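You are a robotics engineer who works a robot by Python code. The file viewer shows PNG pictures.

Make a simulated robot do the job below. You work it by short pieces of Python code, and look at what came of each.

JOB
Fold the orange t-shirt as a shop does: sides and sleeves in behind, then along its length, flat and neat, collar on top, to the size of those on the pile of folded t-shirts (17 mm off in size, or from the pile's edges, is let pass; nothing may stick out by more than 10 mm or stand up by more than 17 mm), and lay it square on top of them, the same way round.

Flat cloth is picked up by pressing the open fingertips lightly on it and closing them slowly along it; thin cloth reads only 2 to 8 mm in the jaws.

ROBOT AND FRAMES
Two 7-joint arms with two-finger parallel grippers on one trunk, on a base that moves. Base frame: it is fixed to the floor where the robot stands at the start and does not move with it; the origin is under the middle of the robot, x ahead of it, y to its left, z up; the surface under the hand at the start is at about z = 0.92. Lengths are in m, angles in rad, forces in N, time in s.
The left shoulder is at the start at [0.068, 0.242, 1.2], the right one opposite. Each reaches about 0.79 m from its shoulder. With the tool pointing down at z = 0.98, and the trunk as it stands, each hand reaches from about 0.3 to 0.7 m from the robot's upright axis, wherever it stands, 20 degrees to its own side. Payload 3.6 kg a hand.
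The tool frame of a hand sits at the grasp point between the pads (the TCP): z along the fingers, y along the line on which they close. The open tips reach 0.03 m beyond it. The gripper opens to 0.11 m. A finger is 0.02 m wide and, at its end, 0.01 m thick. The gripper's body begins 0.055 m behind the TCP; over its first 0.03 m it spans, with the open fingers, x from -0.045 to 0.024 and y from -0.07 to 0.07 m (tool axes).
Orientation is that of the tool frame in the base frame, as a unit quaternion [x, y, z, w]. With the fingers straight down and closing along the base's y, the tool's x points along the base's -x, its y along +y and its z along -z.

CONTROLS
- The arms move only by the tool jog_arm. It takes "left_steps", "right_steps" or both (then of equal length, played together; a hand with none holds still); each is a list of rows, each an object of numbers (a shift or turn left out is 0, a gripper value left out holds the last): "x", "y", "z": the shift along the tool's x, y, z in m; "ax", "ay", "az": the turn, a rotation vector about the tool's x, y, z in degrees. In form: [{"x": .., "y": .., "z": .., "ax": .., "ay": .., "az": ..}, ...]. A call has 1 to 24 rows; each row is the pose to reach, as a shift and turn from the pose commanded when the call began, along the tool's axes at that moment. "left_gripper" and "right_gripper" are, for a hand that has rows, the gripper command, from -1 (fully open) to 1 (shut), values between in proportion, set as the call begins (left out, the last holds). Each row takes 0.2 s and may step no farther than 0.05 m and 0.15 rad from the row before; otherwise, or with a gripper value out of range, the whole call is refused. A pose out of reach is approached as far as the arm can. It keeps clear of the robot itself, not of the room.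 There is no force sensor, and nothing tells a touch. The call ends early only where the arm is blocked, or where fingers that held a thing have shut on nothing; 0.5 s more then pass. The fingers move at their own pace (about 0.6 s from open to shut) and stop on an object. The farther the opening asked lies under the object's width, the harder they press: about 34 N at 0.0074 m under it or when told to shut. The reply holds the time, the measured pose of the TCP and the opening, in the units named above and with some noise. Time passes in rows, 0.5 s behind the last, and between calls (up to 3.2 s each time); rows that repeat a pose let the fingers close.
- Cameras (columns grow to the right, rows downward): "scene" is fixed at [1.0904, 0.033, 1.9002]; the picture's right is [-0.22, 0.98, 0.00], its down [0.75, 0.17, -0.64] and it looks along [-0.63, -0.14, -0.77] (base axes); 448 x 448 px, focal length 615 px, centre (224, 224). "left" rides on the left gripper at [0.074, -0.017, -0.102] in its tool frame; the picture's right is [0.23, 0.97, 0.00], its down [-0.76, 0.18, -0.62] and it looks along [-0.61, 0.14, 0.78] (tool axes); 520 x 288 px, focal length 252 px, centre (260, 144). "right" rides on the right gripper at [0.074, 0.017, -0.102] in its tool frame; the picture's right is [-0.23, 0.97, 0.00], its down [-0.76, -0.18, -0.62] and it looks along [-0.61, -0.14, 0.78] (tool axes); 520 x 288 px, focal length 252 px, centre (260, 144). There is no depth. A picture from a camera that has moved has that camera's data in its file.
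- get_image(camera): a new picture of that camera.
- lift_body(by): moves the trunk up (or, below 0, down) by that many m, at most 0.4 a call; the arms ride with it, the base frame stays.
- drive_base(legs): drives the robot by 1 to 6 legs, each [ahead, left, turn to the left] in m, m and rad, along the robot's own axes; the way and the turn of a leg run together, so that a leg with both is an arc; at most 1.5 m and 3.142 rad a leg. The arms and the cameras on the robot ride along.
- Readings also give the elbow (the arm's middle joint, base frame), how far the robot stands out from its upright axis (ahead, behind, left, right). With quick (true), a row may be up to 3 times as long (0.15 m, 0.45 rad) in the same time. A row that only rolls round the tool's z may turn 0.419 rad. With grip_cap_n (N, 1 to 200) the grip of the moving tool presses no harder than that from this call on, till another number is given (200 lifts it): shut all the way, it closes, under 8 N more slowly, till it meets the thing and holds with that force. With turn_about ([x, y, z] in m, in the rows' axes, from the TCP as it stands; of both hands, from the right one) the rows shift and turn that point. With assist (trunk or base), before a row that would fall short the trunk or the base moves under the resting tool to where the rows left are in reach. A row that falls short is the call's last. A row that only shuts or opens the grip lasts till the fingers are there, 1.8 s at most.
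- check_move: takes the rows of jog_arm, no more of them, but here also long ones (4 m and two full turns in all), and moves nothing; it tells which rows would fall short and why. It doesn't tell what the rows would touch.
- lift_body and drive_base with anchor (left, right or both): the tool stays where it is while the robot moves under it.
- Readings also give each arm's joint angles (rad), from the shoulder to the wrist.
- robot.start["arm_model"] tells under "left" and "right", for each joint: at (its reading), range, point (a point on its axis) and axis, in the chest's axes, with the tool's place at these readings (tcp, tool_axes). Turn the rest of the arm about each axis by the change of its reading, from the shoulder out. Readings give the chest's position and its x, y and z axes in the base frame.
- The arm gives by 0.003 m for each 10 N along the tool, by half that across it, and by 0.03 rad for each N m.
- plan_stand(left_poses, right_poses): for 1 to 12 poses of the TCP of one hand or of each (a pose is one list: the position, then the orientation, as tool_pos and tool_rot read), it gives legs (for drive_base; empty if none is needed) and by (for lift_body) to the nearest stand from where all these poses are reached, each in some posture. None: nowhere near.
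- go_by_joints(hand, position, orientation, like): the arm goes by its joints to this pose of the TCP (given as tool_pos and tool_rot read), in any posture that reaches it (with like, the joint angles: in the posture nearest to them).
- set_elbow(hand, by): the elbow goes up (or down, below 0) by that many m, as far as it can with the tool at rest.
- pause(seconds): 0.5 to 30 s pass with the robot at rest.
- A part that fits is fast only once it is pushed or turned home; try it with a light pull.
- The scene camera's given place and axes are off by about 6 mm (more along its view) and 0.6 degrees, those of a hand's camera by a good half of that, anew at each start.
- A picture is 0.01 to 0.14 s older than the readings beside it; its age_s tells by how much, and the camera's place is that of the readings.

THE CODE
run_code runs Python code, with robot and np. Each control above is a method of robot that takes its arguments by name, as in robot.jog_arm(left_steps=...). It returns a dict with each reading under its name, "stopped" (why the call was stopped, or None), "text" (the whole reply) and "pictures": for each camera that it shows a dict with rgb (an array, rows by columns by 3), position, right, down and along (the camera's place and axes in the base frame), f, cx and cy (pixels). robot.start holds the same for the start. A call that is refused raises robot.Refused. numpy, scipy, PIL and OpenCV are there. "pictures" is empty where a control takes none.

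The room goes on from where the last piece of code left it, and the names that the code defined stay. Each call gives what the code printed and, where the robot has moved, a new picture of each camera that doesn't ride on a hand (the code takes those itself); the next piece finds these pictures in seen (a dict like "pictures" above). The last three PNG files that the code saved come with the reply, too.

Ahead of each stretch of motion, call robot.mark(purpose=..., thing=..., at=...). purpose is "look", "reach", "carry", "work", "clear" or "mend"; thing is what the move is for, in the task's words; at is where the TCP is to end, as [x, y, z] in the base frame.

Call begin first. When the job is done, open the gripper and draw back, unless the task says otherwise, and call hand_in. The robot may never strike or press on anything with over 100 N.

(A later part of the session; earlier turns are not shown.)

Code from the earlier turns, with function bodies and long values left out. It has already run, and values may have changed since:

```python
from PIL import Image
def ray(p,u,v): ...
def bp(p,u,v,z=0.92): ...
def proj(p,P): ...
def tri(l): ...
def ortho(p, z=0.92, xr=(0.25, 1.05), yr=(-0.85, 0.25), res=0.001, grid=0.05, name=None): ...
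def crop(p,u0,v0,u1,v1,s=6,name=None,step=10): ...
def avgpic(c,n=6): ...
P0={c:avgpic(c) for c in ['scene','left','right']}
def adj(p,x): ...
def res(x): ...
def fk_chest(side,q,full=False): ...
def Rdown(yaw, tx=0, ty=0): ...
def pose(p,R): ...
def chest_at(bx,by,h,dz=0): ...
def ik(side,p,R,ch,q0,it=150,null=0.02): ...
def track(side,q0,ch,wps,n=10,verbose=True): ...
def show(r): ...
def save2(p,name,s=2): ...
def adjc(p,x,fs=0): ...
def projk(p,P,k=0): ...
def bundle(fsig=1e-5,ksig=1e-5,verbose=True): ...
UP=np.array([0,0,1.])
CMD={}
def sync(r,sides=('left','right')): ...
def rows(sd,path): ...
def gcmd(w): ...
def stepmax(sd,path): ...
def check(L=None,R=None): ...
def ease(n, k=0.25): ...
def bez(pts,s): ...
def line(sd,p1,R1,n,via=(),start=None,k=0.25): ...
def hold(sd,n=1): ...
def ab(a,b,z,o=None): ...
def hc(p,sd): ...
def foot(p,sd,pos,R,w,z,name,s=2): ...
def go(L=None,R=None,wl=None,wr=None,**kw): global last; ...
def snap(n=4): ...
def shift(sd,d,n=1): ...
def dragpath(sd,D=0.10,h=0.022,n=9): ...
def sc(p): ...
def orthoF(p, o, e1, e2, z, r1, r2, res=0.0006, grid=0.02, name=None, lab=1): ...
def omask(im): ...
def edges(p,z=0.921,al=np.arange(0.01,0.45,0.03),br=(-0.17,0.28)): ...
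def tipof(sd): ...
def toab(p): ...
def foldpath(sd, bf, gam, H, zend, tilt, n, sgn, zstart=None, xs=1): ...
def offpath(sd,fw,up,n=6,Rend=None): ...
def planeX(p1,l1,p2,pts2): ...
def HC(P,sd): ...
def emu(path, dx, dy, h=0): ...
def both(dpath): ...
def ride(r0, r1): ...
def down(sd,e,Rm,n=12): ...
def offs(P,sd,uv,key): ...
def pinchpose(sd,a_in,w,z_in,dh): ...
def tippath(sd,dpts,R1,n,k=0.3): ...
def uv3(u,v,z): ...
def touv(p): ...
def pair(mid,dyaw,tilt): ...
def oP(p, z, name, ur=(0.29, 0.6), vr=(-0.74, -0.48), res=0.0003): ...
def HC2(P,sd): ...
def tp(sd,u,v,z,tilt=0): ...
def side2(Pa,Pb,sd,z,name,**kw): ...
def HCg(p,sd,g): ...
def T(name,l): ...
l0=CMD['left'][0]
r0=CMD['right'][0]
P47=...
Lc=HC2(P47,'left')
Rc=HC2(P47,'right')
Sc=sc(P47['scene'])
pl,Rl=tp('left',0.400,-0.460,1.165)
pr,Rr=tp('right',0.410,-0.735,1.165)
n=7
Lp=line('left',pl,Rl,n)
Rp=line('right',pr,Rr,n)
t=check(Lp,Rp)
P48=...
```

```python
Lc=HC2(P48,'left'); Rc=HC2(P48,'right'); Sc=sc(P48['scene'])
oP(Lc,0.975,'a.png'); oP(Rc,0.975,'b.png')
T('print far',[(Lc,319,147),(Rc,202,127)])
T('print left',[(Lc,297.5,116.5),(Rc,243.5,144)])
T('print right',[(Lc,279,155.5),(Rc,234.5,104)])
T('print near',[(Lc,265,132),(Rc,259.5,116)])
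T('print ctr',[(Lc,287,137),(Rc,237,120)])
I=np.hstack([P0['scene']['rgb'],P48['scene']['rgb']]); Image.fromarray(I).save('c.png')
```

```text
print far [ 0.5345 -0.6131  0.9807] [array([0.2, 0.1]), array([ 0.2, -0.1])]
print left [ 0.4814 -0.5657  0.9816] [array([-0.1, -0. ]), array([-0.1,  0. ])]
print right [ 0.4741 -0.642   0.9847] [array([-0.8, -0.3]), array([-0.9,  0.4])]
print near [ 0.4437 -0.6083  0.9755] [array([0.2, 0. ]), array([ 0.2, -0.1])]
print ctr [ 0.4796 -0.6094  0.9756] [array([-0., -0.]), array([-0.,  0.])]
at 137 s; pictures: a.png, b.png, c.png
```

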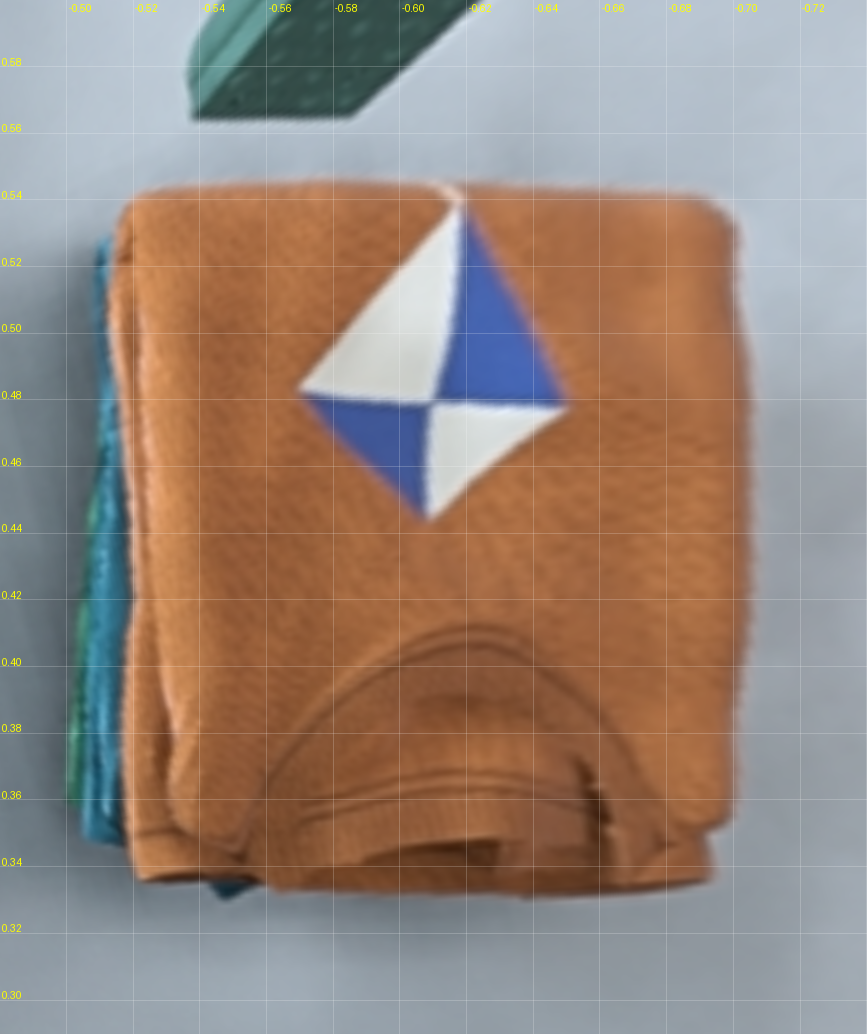

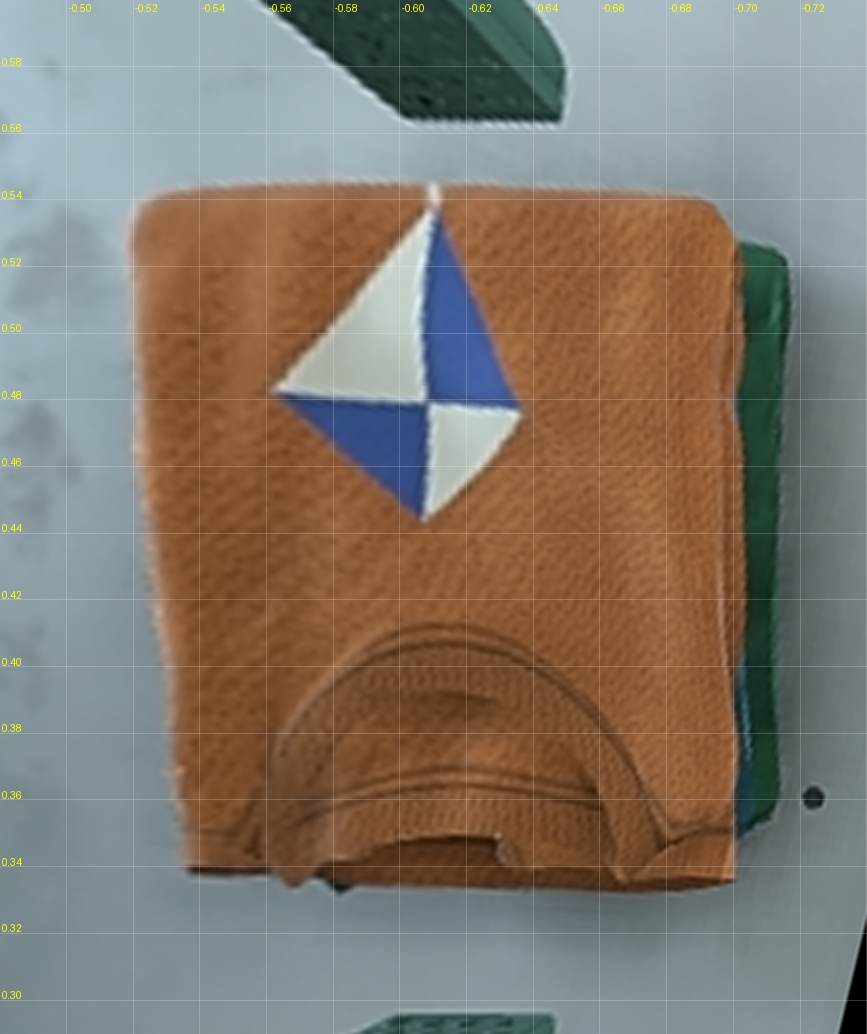

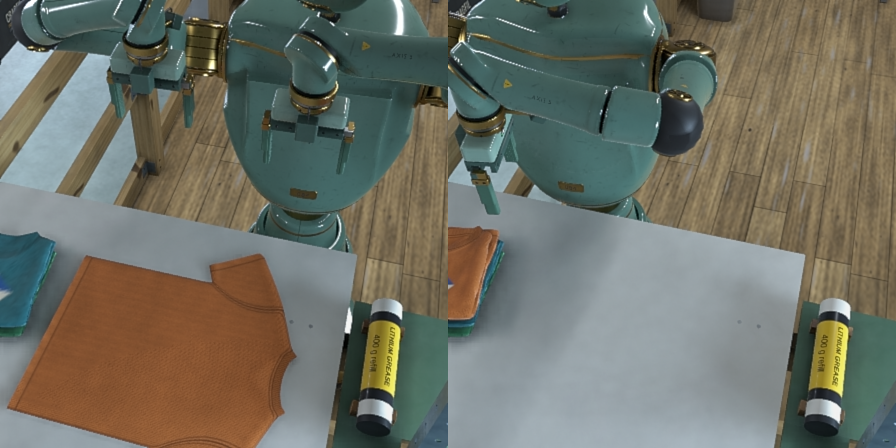

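Request:
hand_in()

```text
Handed in.
```

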